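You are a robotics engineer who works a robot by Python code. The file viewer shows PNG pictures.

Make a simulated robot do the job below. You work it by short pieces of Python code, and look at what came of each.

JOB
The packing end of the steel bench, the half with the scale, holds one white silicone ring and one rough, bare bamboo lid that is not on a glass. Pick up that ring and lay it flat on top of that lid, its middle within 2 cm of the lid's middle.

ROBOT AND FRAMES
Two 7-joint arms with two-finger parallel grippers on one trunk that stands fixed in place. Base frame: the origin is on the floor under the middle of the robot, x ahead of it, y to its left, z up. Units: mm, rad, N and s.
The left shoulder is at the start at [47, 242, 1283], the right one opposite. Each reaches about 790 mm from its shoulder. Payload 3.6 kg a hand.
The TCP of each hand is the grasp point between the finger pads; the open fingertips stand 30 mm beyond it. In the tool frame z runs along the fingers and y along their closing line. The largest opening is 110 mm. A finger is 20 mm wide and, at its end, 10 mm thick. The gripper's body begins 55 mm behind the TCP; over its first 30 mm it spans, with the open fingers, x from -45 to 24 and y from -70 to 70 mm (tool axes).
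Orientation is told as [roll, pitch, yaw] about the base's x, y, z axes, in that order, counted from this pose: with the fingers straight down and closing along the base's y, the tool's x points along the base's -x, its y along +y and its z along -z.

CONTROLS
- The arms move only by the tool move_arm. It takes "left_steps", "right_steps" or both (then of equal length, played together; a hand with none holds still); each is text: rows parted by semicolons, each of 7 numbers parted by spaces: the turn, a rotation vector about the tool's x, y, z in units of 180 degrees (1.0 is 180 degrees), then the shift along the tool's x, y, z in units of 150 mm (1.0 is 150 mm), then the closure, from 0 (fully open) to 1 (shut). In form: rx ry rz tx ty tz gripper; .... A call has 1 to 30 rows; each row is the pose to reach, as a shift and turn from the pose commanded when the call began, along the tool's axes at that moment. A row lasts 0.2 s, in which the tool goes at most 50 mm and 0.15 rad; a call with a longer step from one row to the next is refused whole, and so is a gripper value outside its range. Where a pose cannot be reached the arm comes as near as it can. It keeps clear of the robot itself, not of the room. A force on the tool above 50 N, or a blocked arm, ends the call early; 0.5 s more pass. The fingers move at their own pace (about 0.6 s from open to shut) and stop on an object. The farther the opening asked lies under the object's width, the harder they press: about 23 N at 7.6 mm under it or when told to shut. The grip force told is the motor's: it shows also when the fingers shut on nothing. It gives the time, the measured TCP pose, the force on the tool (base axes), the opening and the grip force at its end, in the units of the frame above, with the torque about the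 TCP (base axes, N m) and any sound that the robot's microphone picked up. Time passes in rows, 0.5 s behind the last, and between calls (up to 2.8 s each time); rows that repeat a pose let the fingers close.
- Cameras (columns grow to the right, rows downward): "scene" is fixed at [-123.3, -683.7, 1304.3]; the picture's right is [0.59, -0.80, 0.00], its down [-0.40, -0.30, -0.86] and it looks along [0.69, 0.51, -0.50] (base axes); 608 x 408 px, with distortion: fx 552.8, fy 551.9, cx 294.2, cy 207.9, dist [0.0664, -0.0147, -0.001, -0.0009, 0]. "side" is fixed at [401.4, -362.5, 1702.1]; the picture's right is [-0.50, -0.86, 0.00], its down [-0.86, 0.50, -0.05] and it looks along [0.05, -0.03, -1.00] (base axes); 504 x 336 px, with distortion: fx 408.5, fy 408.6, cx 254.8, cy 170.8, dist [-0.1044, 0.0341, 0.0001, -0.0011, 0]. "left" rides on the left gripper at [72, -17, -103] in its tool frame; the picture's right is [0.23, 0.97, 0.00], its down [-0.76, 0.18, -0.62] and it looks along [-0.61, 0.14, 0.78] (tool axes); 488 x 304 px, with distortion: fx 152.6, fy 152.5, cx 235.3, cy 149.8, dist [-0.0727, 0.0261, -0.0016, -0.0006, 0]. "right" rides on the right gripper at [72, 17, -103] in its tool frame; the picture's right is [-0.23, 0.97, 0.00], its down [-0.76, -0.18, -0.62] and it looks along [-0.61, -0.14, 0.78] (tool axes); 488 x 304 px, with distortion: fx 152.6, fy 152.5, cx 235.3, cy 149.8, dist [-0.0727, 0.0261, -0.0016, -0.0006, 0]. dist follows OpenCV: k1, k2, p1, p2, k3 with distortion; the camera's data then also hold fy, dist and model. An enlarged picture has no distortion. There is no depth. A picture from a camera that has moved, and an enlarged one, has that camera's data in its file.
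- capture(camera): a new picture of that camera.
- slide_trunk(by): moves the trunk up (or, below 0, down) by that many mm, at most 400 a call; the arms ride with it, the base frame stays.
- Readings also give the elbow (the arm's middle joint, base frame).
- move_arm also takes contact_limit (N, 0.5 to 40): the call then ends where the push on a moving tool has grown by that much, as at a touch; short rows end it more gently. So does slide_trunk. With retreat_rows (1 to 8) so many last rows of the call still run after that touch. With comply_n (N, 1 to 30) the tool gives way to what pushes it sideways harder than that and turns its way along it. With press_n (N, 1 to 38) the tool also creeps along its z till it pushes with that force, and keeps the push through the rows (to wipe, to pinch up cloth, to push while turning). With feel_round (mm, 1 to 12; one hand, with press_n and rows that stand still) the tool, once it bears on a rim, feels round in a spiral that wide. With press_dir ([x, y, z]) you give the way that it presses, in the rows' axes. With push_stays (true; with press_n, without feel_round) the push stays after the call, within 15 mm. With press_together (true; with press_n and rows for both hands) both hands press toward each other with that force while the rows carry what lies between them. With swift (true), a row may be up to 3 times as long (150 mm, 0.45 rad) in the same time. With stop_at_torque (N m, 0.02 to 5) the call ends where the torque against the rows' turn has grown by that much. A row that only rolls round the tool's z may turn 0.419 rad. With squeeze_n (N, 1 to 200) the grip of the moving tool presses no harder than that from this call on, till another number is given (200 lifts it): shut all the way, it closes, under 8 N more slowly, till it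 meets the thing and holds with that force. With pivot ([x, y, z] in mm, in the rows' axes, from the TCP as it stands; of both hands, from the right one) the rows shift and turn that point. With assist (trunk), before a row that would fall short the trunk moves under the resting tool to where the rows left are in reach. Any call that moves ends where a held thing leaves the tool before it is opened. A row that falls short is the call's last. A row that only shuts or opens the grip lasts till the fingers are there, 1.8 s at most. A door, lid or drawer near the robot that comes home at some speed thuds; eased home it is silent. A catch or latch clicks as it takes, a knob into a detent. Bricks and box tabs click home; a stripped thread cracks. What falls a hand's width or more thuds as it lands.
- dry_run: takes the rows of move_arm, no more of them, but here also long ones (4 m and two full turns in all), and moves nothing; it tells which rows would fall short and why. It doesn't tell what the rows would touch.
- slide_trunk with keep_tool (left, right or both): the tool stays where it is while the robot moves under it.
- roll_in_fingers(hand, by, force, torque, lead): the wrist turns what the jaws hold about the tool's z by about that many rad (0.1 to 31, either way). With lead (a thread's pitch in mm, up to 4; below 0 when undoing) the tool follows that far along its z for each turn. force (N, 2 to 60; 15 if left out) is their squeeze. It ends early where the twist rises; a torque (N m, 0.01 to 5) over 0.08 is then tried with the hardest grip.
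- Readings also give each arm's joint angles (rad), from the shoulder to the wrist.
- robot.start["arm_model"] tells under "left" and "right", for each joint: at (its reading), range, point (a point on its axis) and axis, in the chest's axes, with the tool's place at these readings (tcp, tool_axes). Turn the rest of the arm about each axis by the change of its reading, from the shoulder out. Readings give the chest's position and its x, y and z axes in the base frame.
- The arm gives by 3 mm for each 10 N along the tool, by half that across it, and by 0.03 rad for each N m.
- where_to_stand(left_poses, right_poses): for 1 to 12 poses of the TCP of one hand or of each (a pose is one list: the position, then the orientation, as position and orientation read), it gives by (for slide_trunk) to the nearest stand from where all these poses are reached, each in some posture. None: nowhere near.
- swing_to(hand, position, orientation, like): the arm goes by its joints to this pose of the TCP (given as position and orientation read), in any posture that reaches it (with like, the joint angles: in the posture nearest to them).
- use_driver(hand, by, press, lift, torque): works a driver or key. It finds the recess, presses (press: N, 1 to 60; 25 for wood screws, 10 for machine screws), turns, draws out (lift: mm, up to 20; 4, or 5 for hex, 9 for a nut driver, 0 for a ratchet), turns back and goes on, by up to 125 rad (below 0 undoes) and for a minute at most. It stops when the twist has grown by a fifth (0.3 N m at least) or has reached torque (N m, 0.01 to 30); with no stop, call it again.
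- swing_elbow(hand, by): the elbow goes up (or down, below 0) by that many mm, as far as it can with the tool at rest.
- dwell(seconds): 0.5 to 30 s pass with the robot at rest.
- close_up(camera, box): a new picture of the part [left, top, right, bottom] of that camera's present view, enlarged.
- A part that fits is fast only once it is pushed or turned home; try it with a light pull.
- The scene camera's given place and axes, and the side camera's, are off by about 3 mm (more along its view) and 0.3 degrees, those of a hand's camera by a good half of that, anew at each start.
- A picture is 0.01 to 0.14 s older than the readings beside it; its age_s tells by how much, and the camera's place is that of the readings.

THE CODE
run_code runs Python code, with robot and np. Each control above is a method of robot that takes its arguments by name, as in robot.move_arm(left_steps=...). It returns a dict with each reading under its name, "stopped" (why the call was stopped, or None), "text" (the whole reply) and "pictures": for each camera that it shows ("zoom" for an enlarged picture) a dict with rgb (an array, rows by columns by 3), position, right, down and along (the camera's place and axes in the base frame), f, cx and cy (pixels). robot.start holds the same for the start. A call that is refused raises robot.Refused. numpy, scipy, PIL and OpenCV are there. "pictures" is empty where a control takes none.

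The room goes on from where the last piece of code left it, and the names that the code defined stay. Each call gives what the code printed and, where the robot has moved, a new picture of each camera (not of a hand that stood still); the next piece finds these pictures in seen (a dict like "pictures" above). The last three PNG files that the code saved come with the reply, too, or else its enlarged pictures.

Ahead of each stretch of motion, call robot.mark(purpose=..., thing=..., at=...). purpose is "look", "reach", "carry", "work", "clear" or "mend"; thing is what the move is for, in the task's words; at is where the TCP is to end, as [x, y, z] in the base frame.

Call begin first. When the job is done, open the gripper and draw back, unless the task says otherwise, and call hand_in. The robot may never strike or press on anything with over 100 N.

Request:
begin()

```text
The code runs in /workdir/runs/start0.
t: 0.0
left_position: [283.6, -38.7, 1005.5]
left_orientation: [0.002, 0.0, -0.001]
left_contact_force: [-1.0, 0.8, -0.4]
left_ft_torque: [-0.03, -0.01, 0.02]
left_finger_gap: 109.8
left_grip_force: 0.1
left_joint angles: [1.227, 0.099, -1.52, 1.99, 1.946, -2.166, 2.601]
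left_elbow: [334.9, 244.2, 1155.0]
right_position: [239.9, -334.2, 967.4]
right_orientation: [-0.001, 0.0, 0.002]
right_contact_force: [0.3, -0.1, -0.6]
right_ft_torque: [-0.01, 0.02, 0.06]
right_finger_gap: 110.1
right_grip_force: 0.0
right_joint angles: [0.222, 1.518, -0.71, 2.492, 1.524, -1.529, 1.461]
right_elbow: [75.5, -550.8, 1250.8]
trunk travel left (down, up): [-398.0, 365.0]
chest position: [26.7, -0.4, 1284.6]
chest axes: [[0.9972, 0.0, -0.0743], [0.0, 1.0, 0.0002], [0.0743, -0.0002, 0.9972]]
at 0 s; pictures: scene, right, left, side
```

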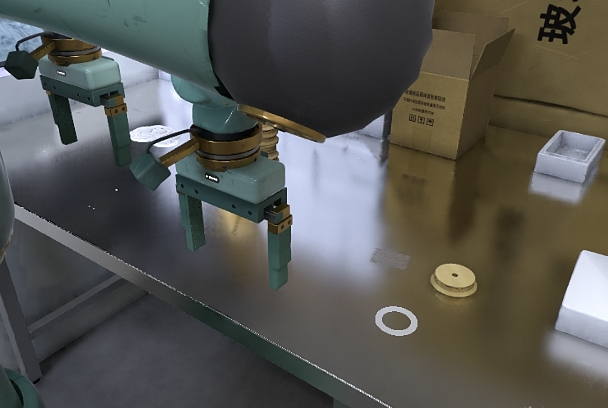

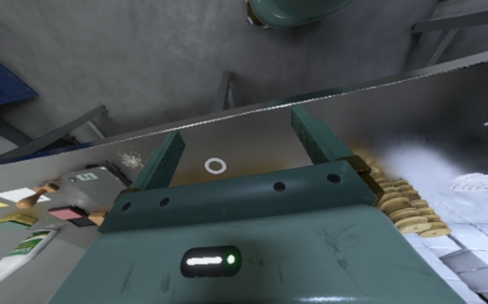

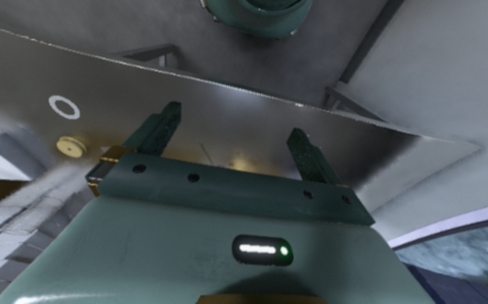

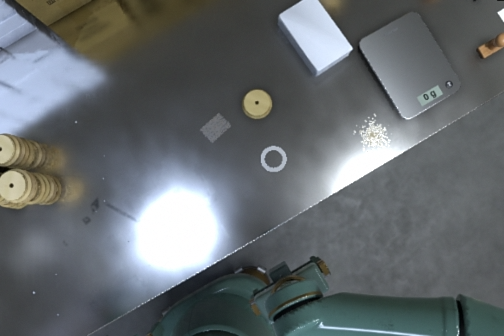

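```python
print(robot.start.keys())
for k,v in robot.start['pictures'].items():
    print(k,{a:b for a,b in v.items() if a!='rgb'})
from PIL import Image
z1=robot.close_up(camera='side',box=[215,75,315,185])
z2=robot.close_up(camera='scene',box=[365,250,495,345])
for z in (z1,z2):
    print(z['text']); print({a:b for a,b in z['pictures']['zoom'].items() if a!='rgb'}, z['pictures']['zoom']['rgb'].shape)
```

```text
dict_keys(['stopped', 'text', 't', 'left_position', 'left_orientation', 'left_contact_force', 'left_ft_torque', 'left_finger_gap', 'left_grip_force', 'left_joint angles', 'left_elbow', 'right_position', 'right_orientation', 'right_contact_force', 'right_ft_torque', 'right_finger_gap', 'right_grip_force', 'right_joint angles', 'right_elbow', 'trunk travel left (down, up)', 'chest position', 'chest axes', 'pictures', 'arm_model'])
scene {'position': array([-123.3, -683.7, 1304.3]), 'right': array([ 0.5949, -0.8038,  0.    ]), 'down': array([-0.4047, -0.2996, -0.864 ]), 'along': array([ 0.6944,  0.514 , -0.5035]), 'f': 552.8, 'cx': 294.2, 'cy': 207.9, 'fy': 551.9, 'dist': array([ 0.0664, -0.0147, -0.001 , -0.0009,  0.    ]), 'model': 'radial', 'age_s': 0.091}
right {'position': array([ 165.7, -318.2, 1070.1]), 'right': array([ 2.252e-01,  9.743e-01, -3.000e-04]), 'down': array([ 0.7618, -0.1759,  0.6235]), 'along': array([ 0.6074, -0.1406, -0.7818]), 'f': 152.6, 'cx': 235.3, 'cy': 149.8, 'fy': 152.5, 'dist': array([-0.0727,  0.0261, -0.0016, -0.0006,  0.    ]), 'model': 'radial', 'age_s': 0.07}
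left {'position': array([ 211.3,  -56.7, 1109.2]), 'right': array([-2.272e-01,  9.738e-01, -2.000e-04]), 'down': array([0.7623, 0.1779, 0.6223]), 'along': array([ 0.606 ,  0.1413, -0.7827]), 'f': 152.6, 'cx': 235.3, 'cy': 149.8, 'fy': 152.5, 'dist': array([-0.0727,  0.0261, -0.0016, -0.0006,  0.    ]), 'model': 'radial', 'age_s': 0.071}
side {'position': array([ 401.4, -362.5, 1702.1]), 'right': array([-0.5029, -0.8643,  0.    ]), 'down': array([-0.8631,  0.5022, -0.0533]), 'along': array([ 0.0461, -0.0268, -0.9986]), 'f': 408.5, 'cx': 254.8, 'cy': 170.8, 'fy': 408.6, 'dist': array([-1.044e-01,  3.410e-02,  1.000e-04, -1.100e-03,  0.000e+00]), 'model': 'radial', 'age_s': 0.071}
2.99 times; it has an f, cx and cy of its own
{'position': array([ 401.4, -362.5, 1702.1]), 'right': array([-0.5029, -0.8643,  0.    ]), 'down': array([-0.8631,  0.5022, -0.0533]), 'along': array([ 0.0461, -0.0268, -0.9986]), 'f': 1222.2, 'cx': 221.0, 'cy': 289.0, 'age_s': 0.071} (332, 504, 3)
4.32 times; it has an f, cx and cy of its own
{'position': array([-123.3, -683.7, 1304.3]), 'right': array([ 0.5949, -0.8038,  0.    ]), 'down': array([-0.4047, -0.2996, -0.864 ]), 'along': array([ 0.6944,  0.514 , -0.5035]), 'f': 2388.1, 'cx': -278.9, 'cy': -181.2, 'age_s': 0.091} (410, 608, 3)
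at 0 s; pictures: 002_zoom.png, 003_zoom.png
```

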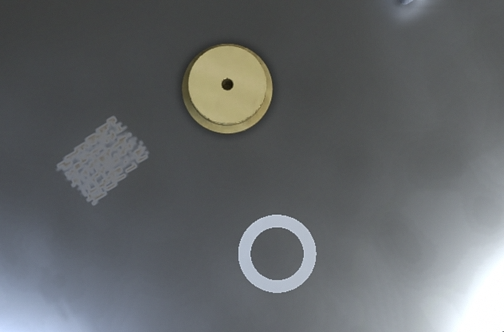

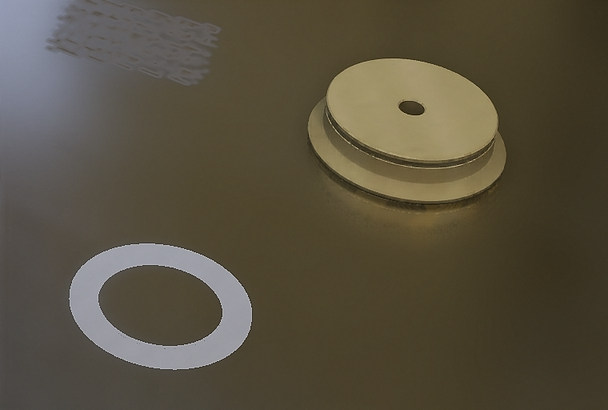

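```python
import cv2
Z={}
Z['ring_side']=robot.close_up(camera='side',box=[249,142,299,176])['pictures']['zoom']
Z['ring_scene']=robot.close_up(camera='scene',box=[364,299,430,343])['pictures']['zoom']
Z['lid_side']=robot.close_up(camera='side',box=[227,84,287,124])['pictures']['zoom']
Z['lid_scene']=robot.close_up(camera='scene',box=[420,257,488,303])['pictures']['zoom']
Z['ring_right']=robot.close_up(camera='right',box=[190,149,240,181])['pictures']['zoom']
Z['ring_left']=robot.close_up(camera='left',box=[20,85,120,165])['pictures']['zoom']
def pad(a,h=420,w=620):
    o=np.zeros((h,w,3),np.uint8); o[:a.shape[0],:a.shape[1]]=a[:h,:w]; return o
ks=list(Z)
im=np.vstack([np.hstack([pad(Z[ks[2*i]]['rgb']),pad(Z[ks[2*i+1]]['rgb'])]) for i in range(3)])
Image.fromarray(im).save('m.png')
for k in Z: print(k,{a:b for a,b in Z[k].items() if a!='rgb'}, Z[k]['rgb'].shape)
```

```text
ring_side {'position': array([ 401.4, -362.5, 1702.1]), 'right': array([-0.5029, -0.8643,  0.    ]), 'down': array([-0.8631,  0.5022, -0.0533]), 'along': array([ 0.0461, -0.0268, -0.9986]), 'f': 3976.7, 'cx': 64.6, 'cy': 281.1, 'age_s': 0.071} (332, 504, 3)
ring_scene {'position': array([-123.3, -683.7, 1304.3]), 'right': array([ 0.5949, -0.8038,  0.    ]), 'down': array([-0.4047, -0.2996, -0.864 ]), 'along': array([ 0.6944,  0.514 , -0.5035]), 'f': 5120.7, 'cx': -644.4, 'cy': -840.6, 'age_s': 0.091} (410, 608, 3)
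lid_side {'position': array([ 401.4, -362.5, 1702.1]), 'right': array([-0.5029, -0.8643,  0.    ]), 'down': array([-0.8631,  0.5022, -0.0533]), 'along': array([ 0.0461, -0.0268, -0.9986]), 'f': 3355.1, 'cx': 233.4, 'cy': 716.7, 'age_s': 0.071} (332, 504, 3)
lid_scene {'position': array([-123.3, -683.7, 1304.3]), 'right': array([ 0.5949, -0.8038,  0.    ]), 'down': array([-0.4047, -0.2996, -0.864 ]), 'along': array([ 0.6944,  0.514 , -0.5035]), 'f': 4920.3, 'cx': -1110.0, 'cy': -435.1, 'age_s': 0.091} (410, 608, 3)
ring_right {'position': array([ 165.7, -318.2, 1070.1]), 'right': array([ 2.252e-01,  9.743e-01, -3.000e-04]), 'down': array([ 0.7618, -0.1759,  0.6235]), 'along': array([ 0.6074, -0.1406, -0.7818]), 'f': 1450.2, 'cx': 438.9, 'cy': 7.8, 'age_s': 0.07} (308, 488, 3)
ring_left {'position': array([ 211.3,  -56.7, 1109.2]), 'right': array([-2.272e-01,  9.738e-01, -2.000e-04]), 'down': array([0.7623, 0.1779, 0.6223]), 'along': array([ 0.606 ,  0.1413, -0.7827]), 'f': 559.4, 'cx': 871.2, 'cy': 248.2, 'age_s': 0.071} (308, 488, 3)
at 0 s; pictures: m.png
```

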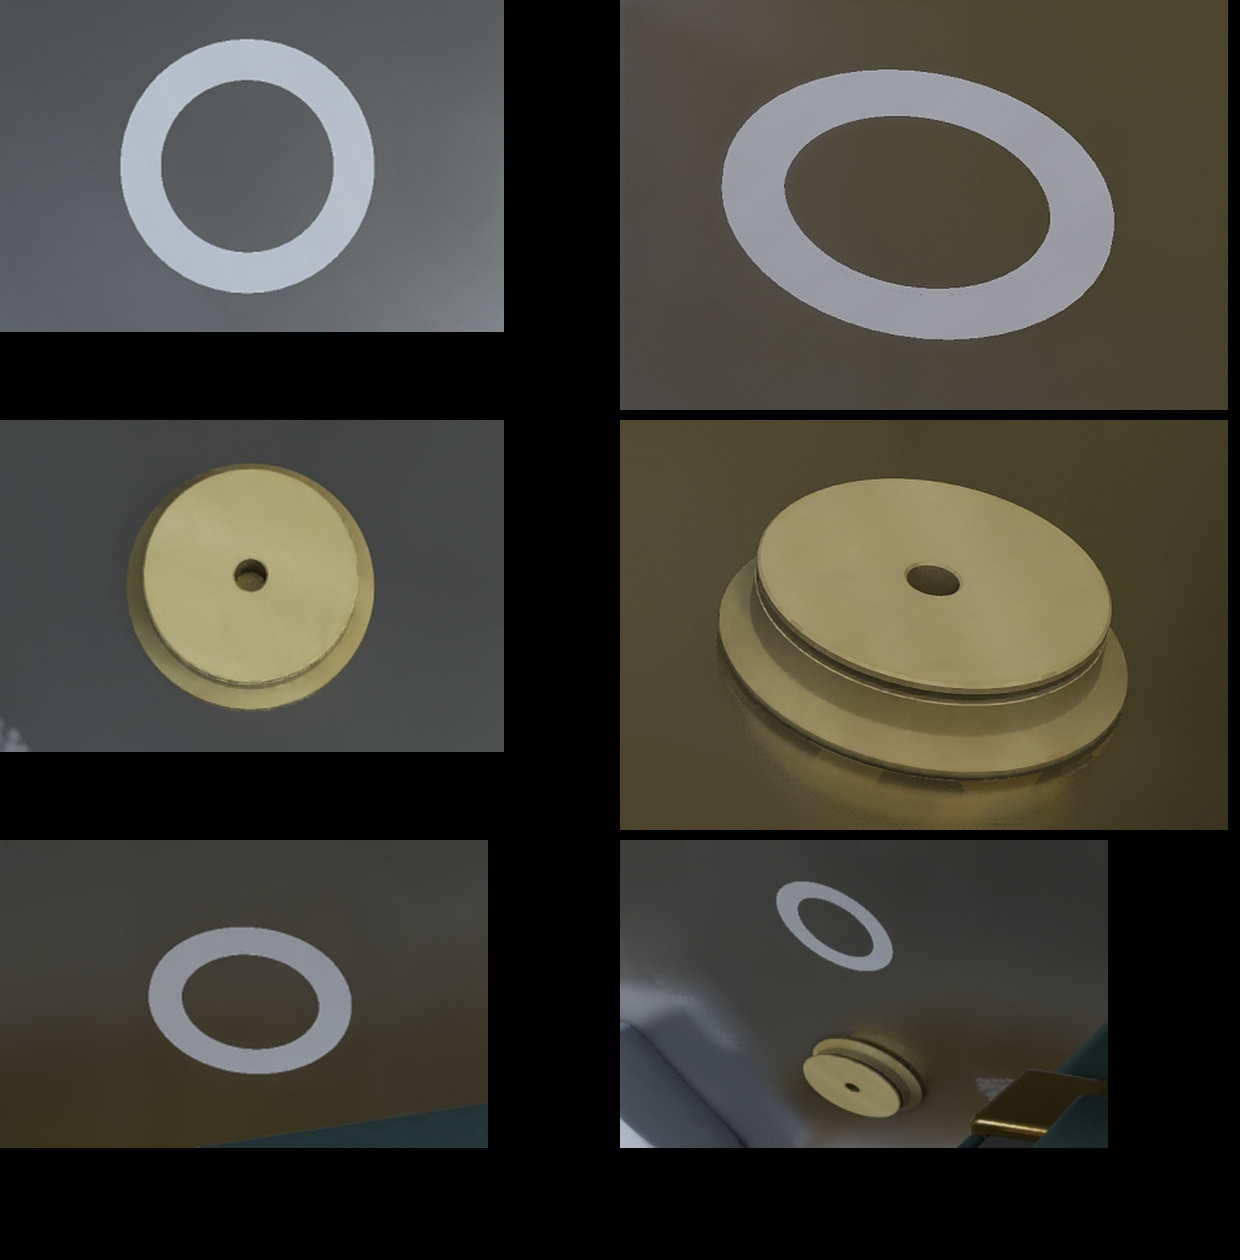

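```python
from scipy.optimize import least_squares
def ray(c,u,v):
    u=np.atleast_1d(u).astype(float); v=np.atleast_1d(v).astype(float)
    if 'dist' in c:
        K=np.array([[c['f'],0,c['cx']],[0,c['fy'],c['cy']],[0,0,1]])
        p=cv2.undistortPoints(np.stack([u,v],1)[:,None,:],K,np.array(c['dist']))[:,0]
        x,y=p[:,0],p[:,1]
    else:
        x=(u-c['cx'])/c['f']; y=(v-c['cy'])/c['f']
    d=x[:,None]*c['right']+y[:,None]*c['down']+c['along']
    return d/np.linalg.norm(d,axis=1)[:,None]
def onz(c,u,v,z):
    d=ray(c,u,v); return c['position']+d*((z-c['position'][2])/d[:,2])[:,None]
def tri(obs):
    A=np.zeros((3,3));b=np.zeros(3)
    for c,u,v in obs:
        d=ray(c,u,v)[0];M=np.eye(3)-np.outer(d,d);A+=M;b+=M@c['position']
    p=np.linalg.solve(A,b)
    return p,[np.round((np.eye(3)-np.outer(ray(c,u,v)[0],ray(c,u,v)[0]))@(c['position']-p),1) for c,u,v in obs]
def contours(c,thr=140):
    m=(c['rgb'][:,:,2]>thr).astype(np.uint8)
    cs,h=cv2.findContours(m,cv2.RETR_CCOMP,cv2.CHAIN_APPROX_NONE)
    best=max([i for i in range(len(cs)) if h[0][i][3]>=0],key=lambda i:cv2.contourArea(cs[i]))
    return cs[h[0][best][3]][:,0],cs[best][:,0]
def circ(P):
    A=np.c_[2*P[:,0],2*P[:,1],np.ones(len(P))];s=np.linalg.lstsq(A,(P[:,:2]**2).sum(1),rcond=None)[0]
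    r=np.sqrt(s[2]+s[0]**2+s[1]**2); return s[0],s[1],r,np.std(np.hypot(P[:,0]-s[0],P[:,1]-s[1]))
obs=[];CS={}
for k,t in (('ring_side',155),('ring_scene',120),('ring_right',110),('ring_left',110)):
    o,i=contours(Z[k],t);CS[k]=(o,i)
    e=cv2.fitEllipse(i);print(k,cv2.fitEllipse(o),e)
    obs.append((Z[k],*e[0]))
p,r=tri(obs);print(p,r)
import itertools
for a,b in itertools.combinations(range(4),2): print(a,b,tri([obs[a],obs[b]]))
for k in CS:
    print(k,[np.round(circ(onz(Z[k],q[:,0],q[:,1],p[2])),2) for q in CS[k]])
print('lid',tri([(Z['lid_side'],250.5,155),(Z['lid_scene'],313,159.5),(Z['ring_left'],232,247.5)]))
```

```text
ring_side ((246.88623046875, 165.7902069091797), (252.82415771484375, 253.1850128173828), 157.7674560546875) ((246.8123016357422, 165.75469970703125), (173.11265563964844, 174.1007080078125), 120.67845153808594)
ring_scene ((297.3747253417969, 204.13046264648438), (263.4378967285156, 396.2495422363281), 100.43800354003906) ((296.94488525390625, 201.84005737304688), (169.8534393310547, 268.14031982421875), 100.2314682006836)
ring_right ((249.69187927246094, 159.9934844970703), (145.0402374267578, 202.92434692382812), 96.80611419677734) ((249.87991333007812, 161.53390502929688), (95.01235961914062, 138.14768981933594), 96.97057342529297)
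ring_left ((214.04373168945312, 85.82439422607422), (63.92219161987305, 130.6414031982422), 122.57525634765625) ((215.06393432617188, 86.96412658691406), (41.55889129638672, 88.61040496826172), 123.9461669921875)
[ 448.37236357 -439.74933642  762.44004975] [array([-1.6,  0.9, -0.2]), array([ 2. , -1.2,  1.6]), array([ 0. , -1.3,  0.5]), array([-0.4,  1.6, -2. ])]
0 1 (array([ 447.42945892, -440.19196208,  765.80462532]), [array([-0.9,  1.6, -0.2]), array([ 0.9, -1.6,  0.2])])
0 2 (array([ 446.31364242, -439.28446738,  765.50805532]), [array([ 0.3,  0.7, -0. ]), array([-0.3, -0.7,  0. ])])
0 3 (array([ 447.41248864, -438.60249976,  760.42714182]), [array([-0.6, -0.4,  0. ]), array([ 0.6,  0.4, -0. ])])
1 2 (array([ 449.0096683 , -441.09405359,  763.87345036]), [array([ 0.7, -0.1,  0.7]), array([-0.7,  0.1, -0.7])])
1 3 (array([ 450.39249947, -439.84203771,  760.88999732]), [array([ 1.6, -0.4,  1.6]), array([-1.6,  0.4, -1.6])])
2 3 (array([ 451.27784129, -442.35648571,  757.91550878]), [array([ 0.9, -0.3,  1. ]), array([-0.9,  0.3, -1. ])])
ring_side [array([ 4.4675e+02, -4.3884e+02,  3.0020e+01,  9.0000e-02]), array([ 4.4674e+02, -4.3882e+02,  2.0600e+01,  8.0000e-02])]
ring_scene [array([ 4.5245e+02, -4.3994e+02,  3.0570e+01,  2.6000e-01]), array([ 4.5239e+02, -4.3999e+02,  2.0140e+01,  2.0000e-01])]
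ring_right [array([ 4.4958e+02, -4.4141e+02,  3.0080e+01,  1.8000e-01]), array([ 4.4948e+02, -4.4138e+02,  2.0060e+01,  2.3000e-01])]
ring_left [array([ 4.4741e+02, -4.3597e+02,  3.0040e+01,  3.4000e-01]), array([ 4.4732e+02, -4.3586e+02,  1.9930e+01,  3.1000e-01])]
lid (array([ 578.87694516, -470.64094322,  778.31807503]), [array([-1.9,  0.5, -0.4]), array([ 2.2, -1.7,  2.2]), array([-0.3,  1.2, -1.8])])
at 0 s; pictures: none, as the robot has not moved
```

```python
a=robot.close_up(camera='scene',box=[160,180,320,300])['pictures']['zoom']
b=robot.close_up(camera='right',box=[0,140,150,290])['pictures']['zoom']
c=robot.close_up(camera='right',box=[120,80,370,200])['pictures']['zoom']
d=robot.close_up(camera='side',box=[330,0,504,160])['pictures']['zoom']
def mont(L,name='m.png'):
    L=[pad(x['rgb'] if isinstance(x,dict) else x) for x in L]
    if len(L)%2: L.append(np.zeros_like(L[0]))
    Image.fromarray(np.vstack([np.hstack(L[i:i+2]) for i in range(0,len(L),2)])).save(name)
mont([a,b,c,d])
print(robot.where_to_stand(right_poses=[[448,-440,792,0,0,0],[579,-471,810,0,0,0],[579,-471,900,0,0,0]])['text'])
from scipy.spatial.transform import Rotation as Rot
R0=np.diag([-1.,1,-1])
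def Rof(o): return Rot.from_euler('xyz',o).as_matrix()@R0
def rows(p0,o0,W):
    R=Rof(o0);out=[]
    for p,o,g in W:
        rv=Rot.from_matrix(R.T@Rof(o)).as_rotvec()/np.pi
        t=R.T@(np.array(p,float)-np.array(p0,float))/150
        out.append(' '.join('%.5f'%x for x in [*rv,*t,g]))
    return '; '.join(out)
p0=robot.start['right_position'];o0=robot.start['right_orientation']
for yaw in (0,-0.23):
    print(robot.dry_run(right_steps=rows(p0,o0,[([448,-440,840],[0,0,yaw],.3),([448,-440,792],[0,0,yaw],.3),([448,-440,840],[0,0,yaw],.3),([579,-471,840],[0,0,yaw],.3),([579,-471,809],[0,0,yaw],.3),([560,-471,900],[0,0,yaw],.3)]))['text'])
print(robot.start['arm_model']['right'])
```

```text
by: -300.0
right hand would fall short: row 4, 5, 6 (row 4: the arm is stretched; short by 31.0 mm and 0.0 rad; another posture of the arm reaches the last pose; with assist the robot looks for a place from which the rows are in reach)
right hand would fall short: row 4, 5, 6 (row 4: the arm is stretched; short by 31.0 mm and 0.0 rad; another posture of the arm reaches the last pose; with assist the robot looks for a place from which the rows are in reach)
{'at': [0.22183, 1.51931, -0.71122, 2.49198, 1.52332, -1.52926, 1.46154], 'range': [[-1.15192, 2.96706], [-0.40143, 2.56563], [-2.56563, 2.56563], [0.03491, 2.51327], [-2.86234, 2.86234], [-2.86234, 2.86234], [-3.00197, 3.00197]], 'point': [[19.5, -173.4, 0.3], [19.5, -241.4, 0.3], [20.6, -334.9, -4.4], [48.8, -552.1, -29.0], [117.9, -493.7, -63.2], [220.7, -334.0, -111.0], [224.8, -334.1, -165.8]], 'axis': [[0.0, -1.0, 0.0002], [-0.9754, 0.0, -0.2204], [0.0113, -0.9987, -0.05], [0.4699, -0.0388, 0.8819], [0.5248, 0.8156, -0.2437], [0.8957, -0.0931, -0.4348], [0.0743, -0.0008, -0.9972]], 'slides': [False, False, False, False, False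, False, False], 'tcp': [234.8, -334.2, -300.4], 'tool_axes': [[-0.9972, -0.002, -0.0743], [-0.0019, 1.0, -0.001], [0.0743, -0.0008, -0.9972]]}
at 0 s; pictures: scene, side, m.png
```

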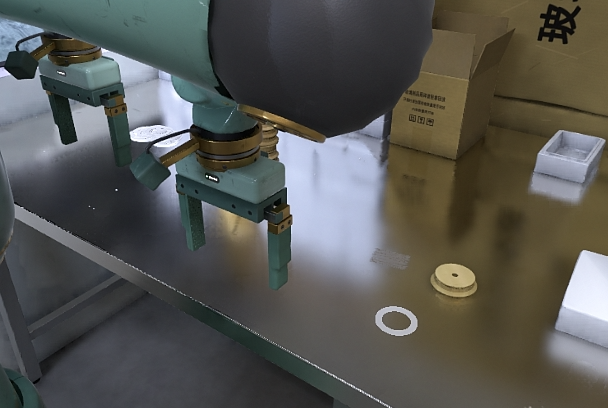

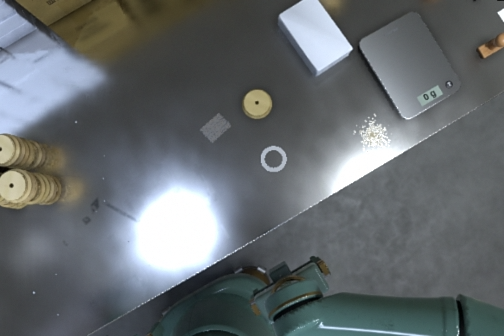

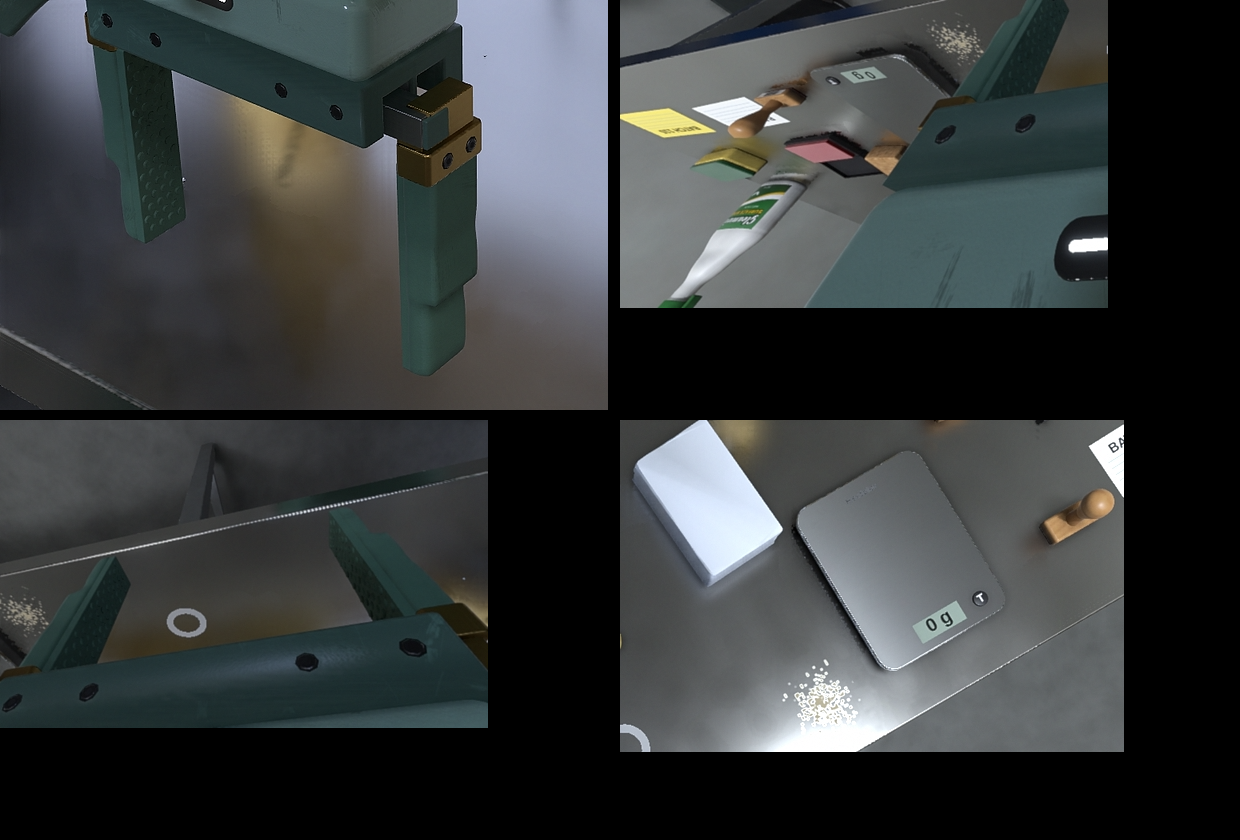

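```python
for x in (500,520,540,550,560,570,575,579,590,600):
    print(x,[robot.where_to_stand(right_poses=[[x,-471,z,0,0,0]])['text'] for z in (809,830,860)])
S=robot.start['pictures']
print(onz(S['side'],[504,300,90],[91,213,335],762))
print(onz(S['side'],[278,318,353],[17,75,50],800))
print(robot.dry_run(right_steps=rows(p0,o0,[([448,-440,840],[0,0,0],.3),([579,-471,809],[0,0,0],.3)]))['text'])
```

```text
500 ['by: -200.0', 'by: -200.0', 'by: -200.0']
520 ['by: -200.0', 'by: -200.0', 'by: -200.0']
540 ['by: -300.0', 'by: -300.0', 'by: -300.0']
550 ['by: -300.0', 'by: -300.0', 'by: -300.0']
560 ['by: -300.0', 'by: -300.0', 'by: -300.0']
570 ['by: -300.0', 'by: -300.0', 'by: -300.0']
575 ['by: -300.0', 'by: -300.0', 'by: -300.0']
579 ['by: -300.0', 'by: -300.0', 'by: -300.0']
590 ['by: -300.0', 'by: -300.0', 'by: -300.0']
600 ['by: -300.0', 'by: -300.0', 'by: -300.0']
[[  307.84543111 -1009.26591712   762.        ]
 [  308.64124557  -428.69651773   762.        ]
 [  306.87720967   135.71039581   762.        ]]
[[ 721.27457815 -610.29385257  800.        ]
 [ 558.48491384 -619.14611706  800.        ]
 [ 568.87369287 -719.44634436  800.        ]]
right hand would fall short: row 2 (row 2: the arm is stretched; short by 45.0 mm and 0.0 rad; the last pose is in reach with the trunk moved by -150.0 mm; with assist the robot looks for a place from which the rows are in reach)
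at 0 s; pictures: scene, side
```

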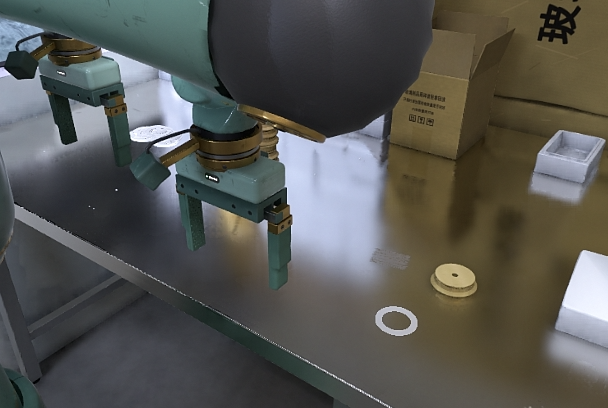

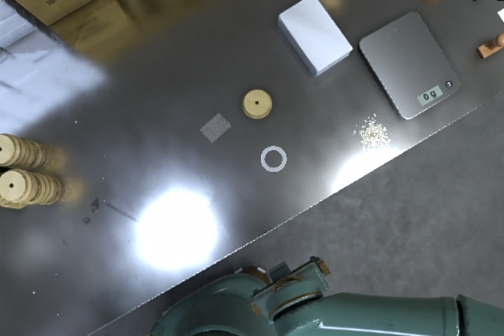

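```python
def ease(n): return (1-np.cos(np.pi*np.arange(1,n+1)/n))/2
def line(pa,pb,oa,ob,ga,gb,n):
    pa,pb,oa,ob=[np.array(x,float) for x in (pa,pb,oa,ob)]
    return [(pa+(pb-pa)*s,oa+(ob-oa)*s,ga+(gb-ga)*s) for s in ease(n)]
G=lambda mm:1-mm/110
robot.mark(purpose='reach',thing='white silicone ring',at=[448,-440,825])
st=rows(p0,o0,line(p0,[448,-440,975],o0,[0,0,0],0,G(76),8))
d=robot.dry_run(right_steps=st)['text'];print(d)
if 'fall short' not in d or 'no ' in d.lower():
    r=robot.move_arm(right_steps=st);print(r['text'])
    if r['stopped'] is None and abs(r['right_position'][2]-975)<5:
        r=robot.slide_trunk(by=-150);print(r['text'])
```

```text
every row is in reach
t: 2.0
left_position: [284.0, -39.0, 1005.2]
left_orientation: [0.002, 0.0, -0.001]
left_contact_force: [0.2, -0.7, 0.0]
left_ft_torque: [0.0, -0.02, 0.0]
left_finger_gap: 109.8
left_grip_force: 0.0
left_joint angles: [1.225, 0.099, -1.52, 1.986, 1.944, -2.166, 2.599]
left_elbow: [334.9, 244.2, 1155.0]
right_position: [447.7, -442.6, 973.6]
right_orientation: [0.002, 0.007, 0.003]
right_contact_force: [1.1, -0.3, 0.9]
right_ft_torque: [-0.02, 0.01, -0.03]
right_finger_gap: 77.2
right_grip_force: 0.1
right_joint angles: [0.714, 1.056, -0.653, 1.576, 1.827, -1.993, 0.963]
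right_elbow: [166.5, -503.0, 1158.9]
right joints allow a turn about the tool's z of: [2.094, -4.014]
trunk travel left (down, up): [-398.0, 365.0]
chest position: [26.7, -0.4, 1284.6]
chest axes: [[0.9972, 0.0, -0.0744], [0.0, 1.0, 0.0002], [0.0744, -0.0002, 0.9972]]
t: 4.4
left_position: [289.1, -38.1, 834.0]
left_orientation: [-0.001, 0.086, 0.002]
left_contact_force: [-0.2, -0.4, 0.3]
left_ft_torque: [-0.03, -0.01, 0.01]
left_finger_gap: 109.8
left_grip_force: 0.2
left_joint angles: [1.553, 0.068, -1.761, 2.025, 1.902, -1.745, 2.519]
left_elbow: [399.1, 235.1, 1056.7]
right_position: [447.8, -440.6, 824.9]
right_orientation: [0.0, 0.004, 0.003]
right_contact_force: [1.5, -0.2, 0.0]
right_ft_torque: [-0.02, 0.04, 0.0]
right_finger_gap: 77.2
right_grip_force: 0.1
right_joint angles: [0.831, 1.258, -0.801, 1.775, 1.855, -1.792, 0.979]
right_elbow: [174.4, -532.1, 1048.6]
trunk travel left (down, up): [-248.0, 515.0]
chest position: [72.2, -0.7, 1133.8]
chest axes: [[0.9801, 0.0, -0.1984], [0.0, 1.0, 0.0002], [0.1984, -0.0002, 0.9801]]
at 4 s; pictures: scene, right, left, side
```

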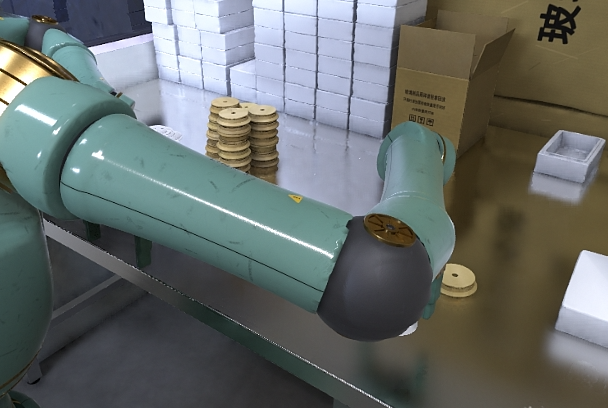

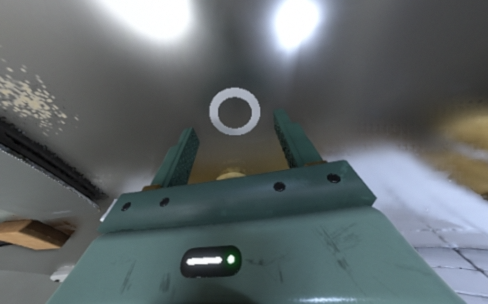

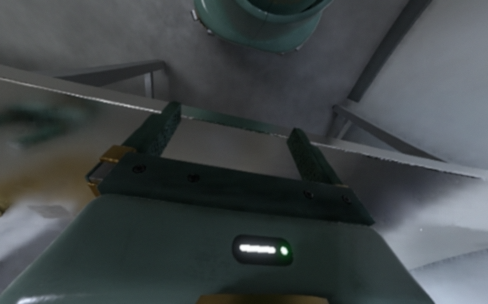

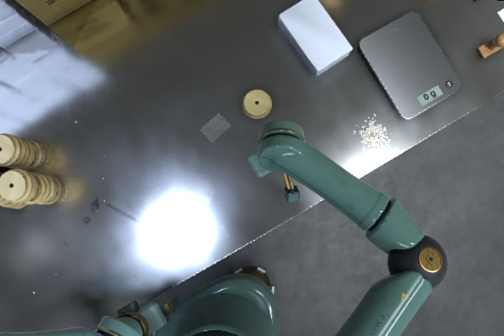

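```python
a=robot.close_up(camera='right',box=[170,75,300,155])['pictures']['zoom']
def proj(c,P):
    P=np.atleast_2d(P)-c['position'];z=P@c['along']
    return np.stack([c['cx']+c['f']*(P@c['right'])/z,c['cy']+c['f']*(P@c['down'])/z],1)
o,i=contours(a,135)
for z in (760,762,764,766):
    print(z,[np.round(circ(onz(a,q[:,0],q[:,1],z)),2) for q in (o,i)],[np.round(circ(onz(Z['ring_right'],q[:,0],q[:,1],z)),2) for q in CS['ring_right']])
def overlay(a,r,name='o.png',k=2):
    im=cv2.resize(a['rgb'],None,fx=k,fy=k,interpolation=cv2.INTER_CUBIC)
    R=Rof(r['right_orientation']);p=np.array(r['right_position']);g=r['right_finger_gap']/2
    for sx in (-10,10):
        for sy in (-g,g):
            u=proj(a,p+R@np.array([sx,sy,30]))[0]
            cv2.circle(im,tuple(int(round(x)) for x in (u+.5)*k-.5),2,(255,0,0),-1)
    Image.fromarray(im).save(name)
overlay(a,r)
p1=r['right_position'];o1=r['right_orientation']
print(robot.dry_run(right_steps=rows(p1,o1,[([448,-440,792],[0,0,0],.3),([448,-440,840],[0,0,0],.3),([579,-471,840],[0,0,0],.3),([579,-471,809],[0,0,0],.3),([579,-471,880],[0,0,0],.3)]))['text'])
A1=a
```

```text
760 [array([ 449.49, -440.37,   25.94,    4.45]), array([ 4.7929e+02, -4.3679e+02,  8.1000e-01,  2.8000e-01])] [array([ 4.5183e+02, -4.4239e+02,  3.0320e+01,  1.8000e-01]), array([ 4.5173e+02, -4.4235e+02,  2.0220e+01,  2.3000e-01])]
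762 [array([ 448.6 , -440.17,   25.64,    4.4 ]), array([ 4.7805e+02, -4.3663e+02,  8.1000e-01,  2.7000e-01])] [array([ 4.4999e+02, -4.4159e+02,  3.0120e+01,  1.8000e-01]), array([ 4.4988e+02, -4.4155e+02,  2.0080e+01,  2.3000e-01])]
764 [array([ 447.71, -439.96,   25.33,    4.35]), array([ 4.7680e+02, -4.3647e+02,  8.0000e-01,  2.7000e-01])] [array([ 4.4814e+02, -4.4079e+02,  2.9930e+01,  1.7000e-01]), array([ 4.4804e+02, -4.4075e+02,  1.9950e+01,  2.3000e-01])]
766 [array([ 446.82, -439.76,   25.02,    4.29]), array([ 4.7556e+02, -4.3631e+02,  7.9000e-01,  2.7000e-01])] [array([ 4.4630e+02, -4.3999e+02,  2.9730e+01,  1.7000e-01]), array([ 4.4619e+02, -4.3995e+02,  1.9820e+01,  2.3000e-01])]
every row is in reach
at 4 s; pictures: scene, side, o.png
```

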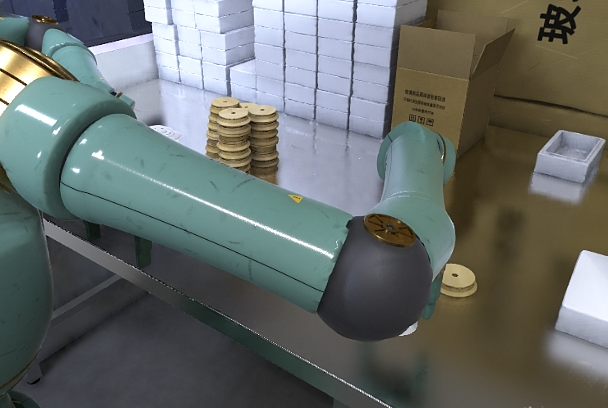

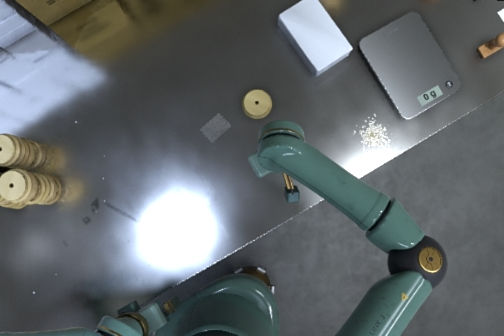

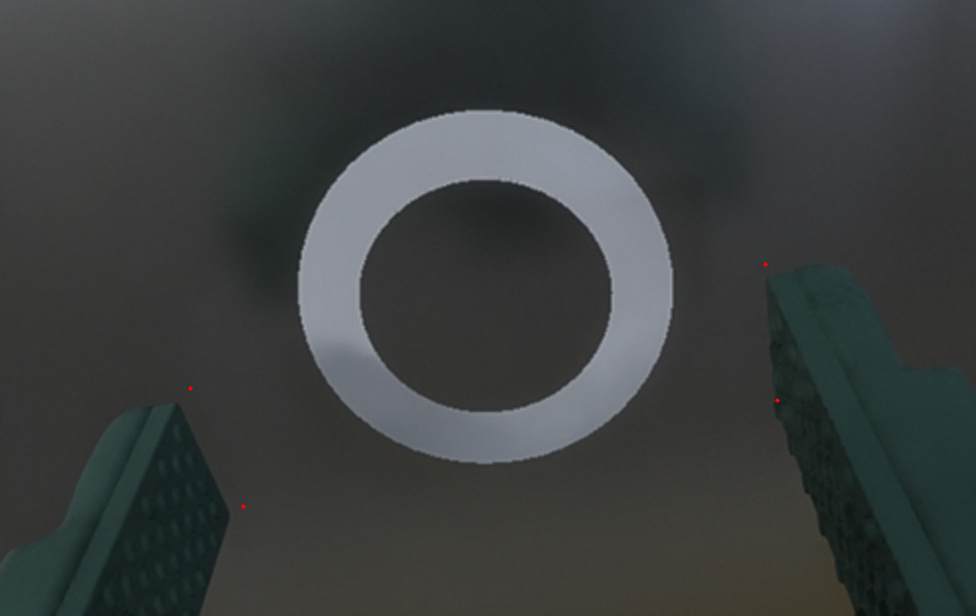

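```python
o,i=contours(A1,100)
for z in (762,763,764): print(z,[np.round(circ(onz(A1,q[:,0],q[:,1],z)),2) for q in (o,i)])
robot.mark(purpose='reach',thing='white silicone ring',at=[447.5,-440,792])
zs=[820,815,810,805,801,798]+list(np.arange(796.5,786,-0.7))
W=[([447.5,-440,z],[0,0,0.003],G(76)) for z in zs]
r=robot.move_arm(right_steps=rows(p1,o1,W),contact_limit=2.5);print(r['text'])
a=robot.close_up(camera='right',box=[170,80,300,160])['pictures']['zoom'];overlay(a,r)
```

```text
762 [array([ 4.4980e+02, -4.4105e+02,  2.9790e+01,  1.2000e-01]), array([ 4.4971e+02, -4.4103e+02,  2.0150e+01,  1.4000e-01])]
763 [array([ 4.4935e+02, -4.4094e+02,  2.9610e+01,  1.2000e-01]), array([ 4.4926e+02, -4.4093e+02,  2.0030e+01,  1.4000e-01])]
764 [array([ 4.4890e+02, -4.4083e+02,  2.9430e+01,  1.2000e-01]), array([ 4.4880e+02, -4.4082e+02,  1.9900e+01,  1.4000e-01])]
t: 8.8
left_position: [287.8, -38.8, 834.3]
left_orientation: [0.001, 0.088, 0.002]
left_contact_force: [0.0, -0.3, -0.2]
left_ft_torque: [-0.03, 0.02, -0.01]
left_finger_gap: 109.8
left_grip_force: 0.1
left_joint angles: [1.552, 0.068, -1.763, 2.023, 1.902, -1.745, 2.519]
left_elbow: [396.2, 235.1, 1057.7]
right_position: [448.2, -439.9, 790.9]
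right_orientation: [-0.001, -0.007, 0.004]
right_contact_force: [-0.8, -0.4, -0.4]
right_ft_torque: [-0.01, 0.0, -0.01]
right_finger_gap: 77.2
right_grip_force: 0.0
right_joint angles: [0.766, 1.223, -0.812, 1.735, 1.754, -1.689, 0.923]
right_elbow: [175.5, -528.5, 1033.8]
right joints allow a turn about the tool's z of: [2.094, -3.84]
trunk travel left (down, up): [-248.0, 516.0]
chest position: [72.7, -0.7, 1133.6]
chest axes: [[0.98, 0.0001, -0.199], [0.0, 1.0, 0.0002], [0.199, -0.0002, 0.98]]
stopped in row 20 (right hand): the force on the tool changed by as much as was asked; the commanded pose now lies on the row's line, as far along as the tool got
at 9 s; pictures: scene, right, side, o.png
```

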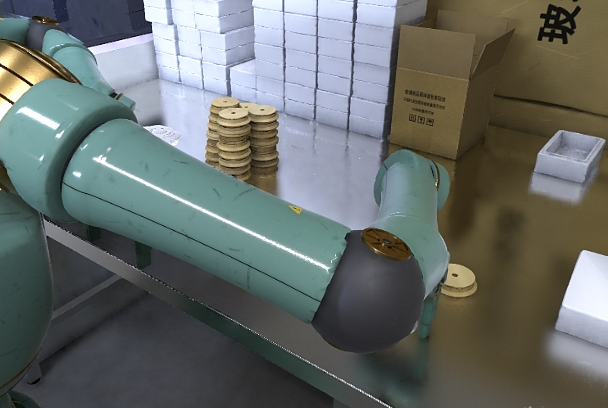

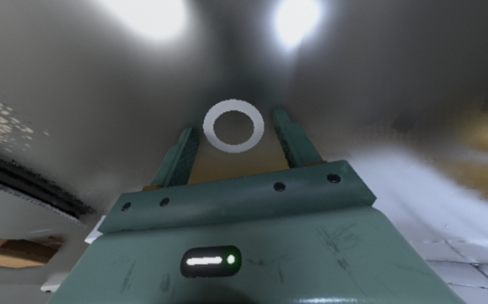

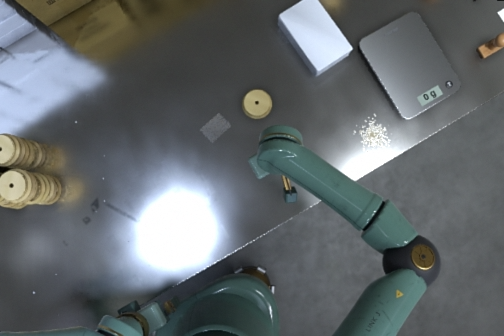

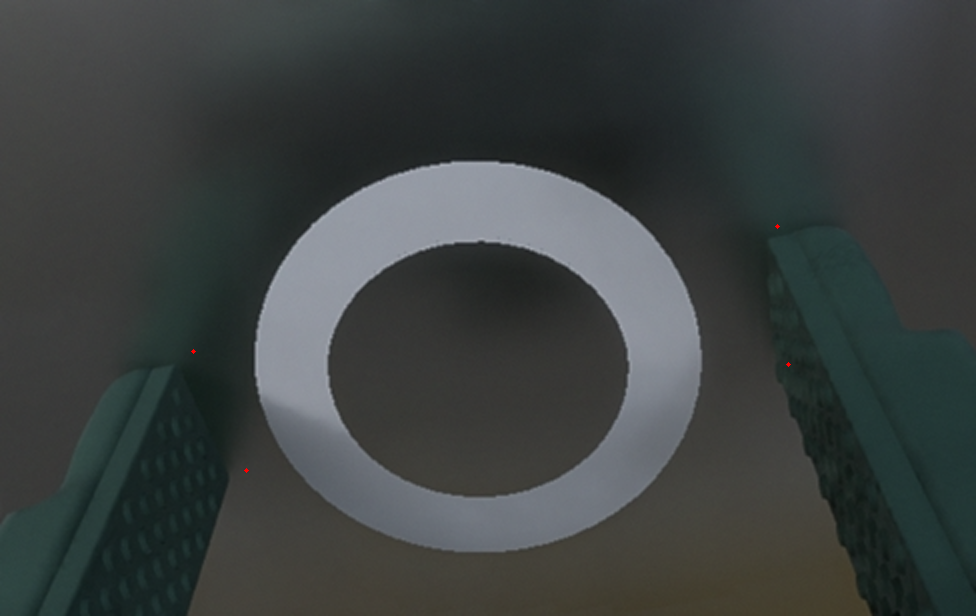

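```python
robot.mark(purpose='reach',thing='white silicone ring',at=[448,-440,790])
dz=0.8/150
st='; '.join('0 0 0 0 0 %.5f %.4f'%(dz,G(g)) for g in (72,66,60,54,54))
r=robot.move_arm(right_steps=st,squeeze_n=6);print(r['text'])
a=robot.close_up(camera='right',box=[170,80,300,160])['pictures']['zoom']
b=robot.close_up(camera='scene',box=[370,295,460,355])['pictures']['zoom'];mont([a,b])
```

```text
t: 15.6
left_position: [287.9, -38.7, 834.3]
left_orientation: [0.001, 0.088, 0.002]
left_contact_force: [-0.8, -0.1, -0.5]
left_mean force: [-0.07, -0.01, -0.12]
left_ft_torque: [-0.01, 0.04, -0.02]
left_finger_gap: 109.8
left_grip_force: 0.0
left_joint angles: [1.552, 0.068, -1.763, 2.023, 1.902, -1.745, 2.519]
left_elbow: [396.2, 235.1, 1057.7]
right_position: [447.1, -439.9, 789.9]
right_orientation: [-0.001, -0.004, 0.002]
right_contact_force: [0.3, 0.5, 1.6]
right_mean force: [0.11, 0.37, 1.55]
right_ft_torque: [0.04, 0.01, 0.04]
right_finger_gap: 54.2
right_grip_force: 0.8
right_joint angles: [0.766, 1.223, -0.812, 1.733, 1.758, -1.689, 0.923]
right_elbow: [175.5, -528.5, 1033.8]
right joints allow a turn about the tool's z of: [2.094, -3.84]
trunk travel left (down, up): [-248.0, 516.0]
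chest position: [72.7, -0.6, 1133.6]
chest axes: [[0.98, 0.0, -0.1989], [0.0, 1.0, 0.0001], [0.1989, -0.0001, 0.98]]
at 16 s; pictures: scene, right, side, m.png
```

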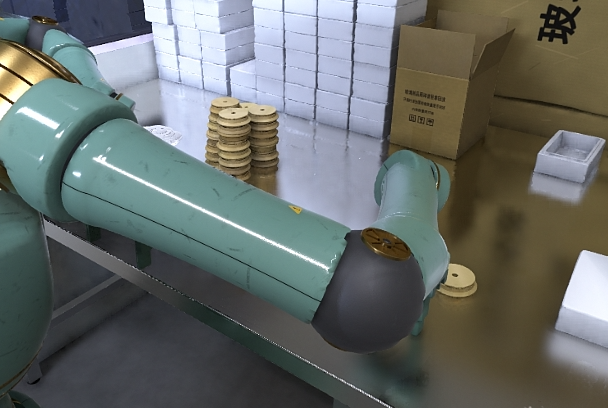

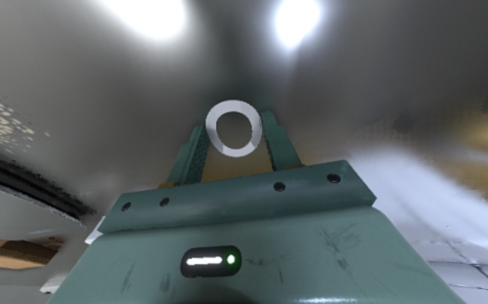

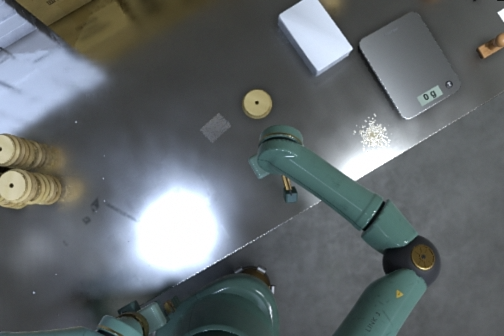

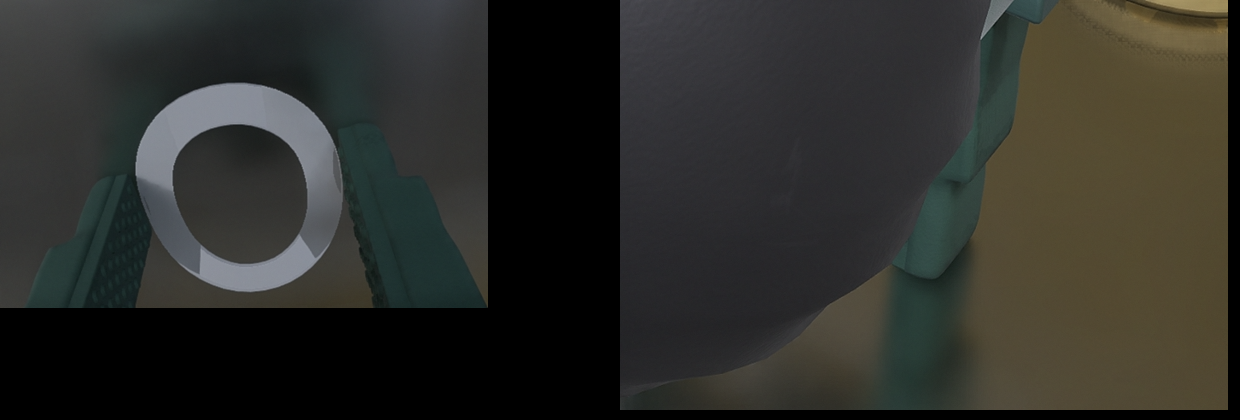

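```python
a=robot.close_up(camera='right',box=[190,95,280,162])['pictures']['zoom']
b=robot.close_up(camera='right',box=[190,115,235,150])['pictures']['zoom']
c=robot.close_up(camera='right',box=[240,105,285,145])['pictures']['zoom']
L=robot.capture(camera='left')['pictures']['left']
d=robot.close_up(camera='left',box=[0,95,90,175])['pictures']['zoom']
print(proj(d,[447,-440,762]))
mont([a,b,c,d,L])
```

```text
[[-149.43449329  234.9674806 ]]
at 19 s; pictures: m.png
```

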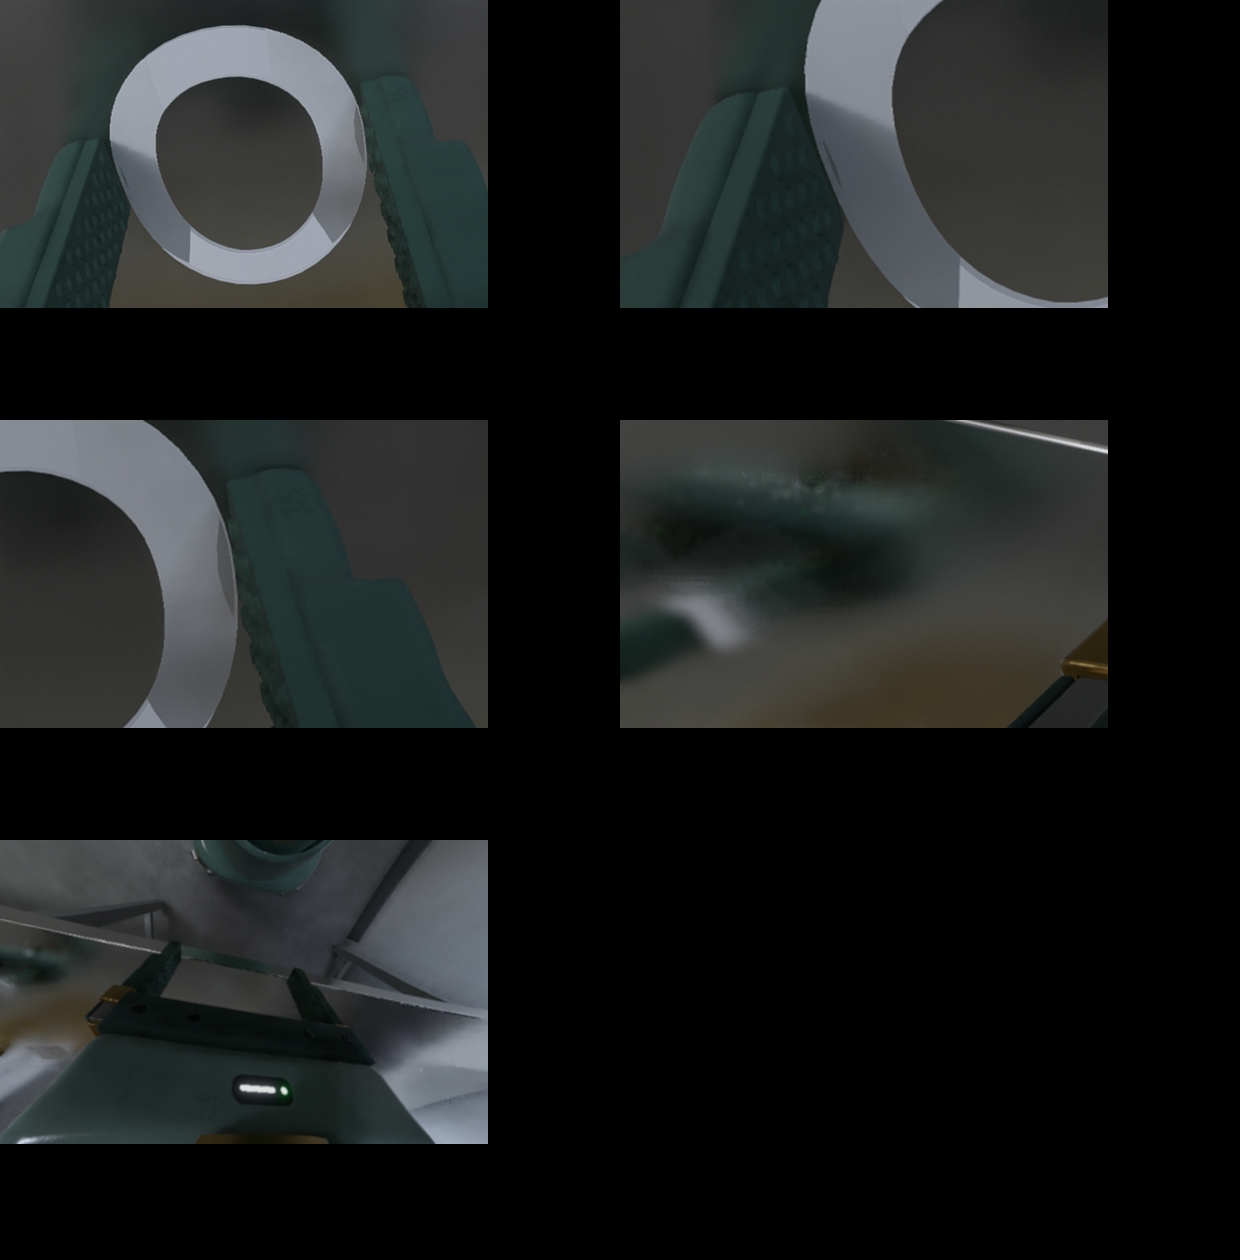

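```python
ringc=np.array([448.3,-439.8,760.75])
def corr(cring,uv,c):
    d=ray(cring,*uv)[0];t=ringc-cring['position'];t/=np.linalg.norm(t)
    Rr=Rot.from_rotvec(np.cross(d,t)).as_matrix();c=dict(c)
    for k in ('right','down','along'): c[k]=Rr@c[k]
    return c
ls=corr(obs[0][0],obs[0][1:],Z['lid_side']);lc=corr(obs[1][0],obs[1][1:],Z['lid_scene']);ll=corr(obs[3][0],obs[3][1:],Z['ring_left'])
print(tri([(ls,250.5,155),(lc,313,159.5),(ll,232,247.5)]),tri([(ls,250.5,155),(lc,313,159.5)]))
robot.mark(purpose='carry',thing='white silicone ring',at=[460,-443,825])
pc=np.array([447.5,-440,789.6]);oc=[0,0,0.003]
W=[(pc+np.array([dx,-0.24*dx,dz]),oc,G(54)) for dx,dz in ((0,1.5),(0,5),(0.5,11),(2.5,19),(6,27),(10,33),(12.5,35.5))]
r=robot.move_arm(right_steps=rows(pc,oc,W));print(r['text']);pc=W[-1][0]
a=robot.close_up(camera='right',box=[190,95,280,162])['pictures']['zoom']
b=robot.close_up(camera='scene',box=[370,265,490,345])['pictures']['zoom'];mont([a,b])
```

```text
(array([ 578.8300573 , -471.07634046,  777.06557102]), [array([-0.1, -0. , -0. ]), array([ 0. , -0.1, -0. ]), array([0.1, 0.1, 0. ])]) (array([ 578.68732601, -471.1361835 ,  777.1619401 ]), [array([-0.,  0., -0.]), array([ 0., -0.,  0.])])
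t: 20.8
left_position: [287.9, -38.9, 834.3]
left_orientation: [0.001, 0.088, 0.002]
left_contact_force: [-0.1, -0.1, 0.2]
left_ft_torque: [0.01, -0.01, -0.03]
left_finger_gap: 109.8
left_grip_force: 0.1
left_joint angles: [1.552, 0.068, -1.763, 2.023, 1.902, -1.745, 2.519]
left_elbow: [396.2, 235.1, 1057.7]
right_position: [459.3, -441.7, 823.1]
right_orientation: [-0.001, -0.004, 0.002]
right_contact_force: [0.5, 0.0, 0.3]
right_ft_torque: [0.0, 0.02, -0.04]
right_finger_gap: 53.9
right_grip_force: 0.1
right_joint angles: [0.85, 1.227, -0.801, 1.73, 1.845, -1.803, 0.962]
right_elbow: [181.1, -529.1, 1043.1]
right joints allow a turn about the tool's z of: [2.094, -4.014]
trunk travel left (down, up): [-248.0, 516.0]
chest position: [72.7, -0.8, 1133.6]
chest axes: [[0.98, 0.0, -0.199], [0.0, 1.0, 0.0003], [0.199, -0.0003, 0.98]]
at 21 s; pictures: scene, right, side, m.png
```

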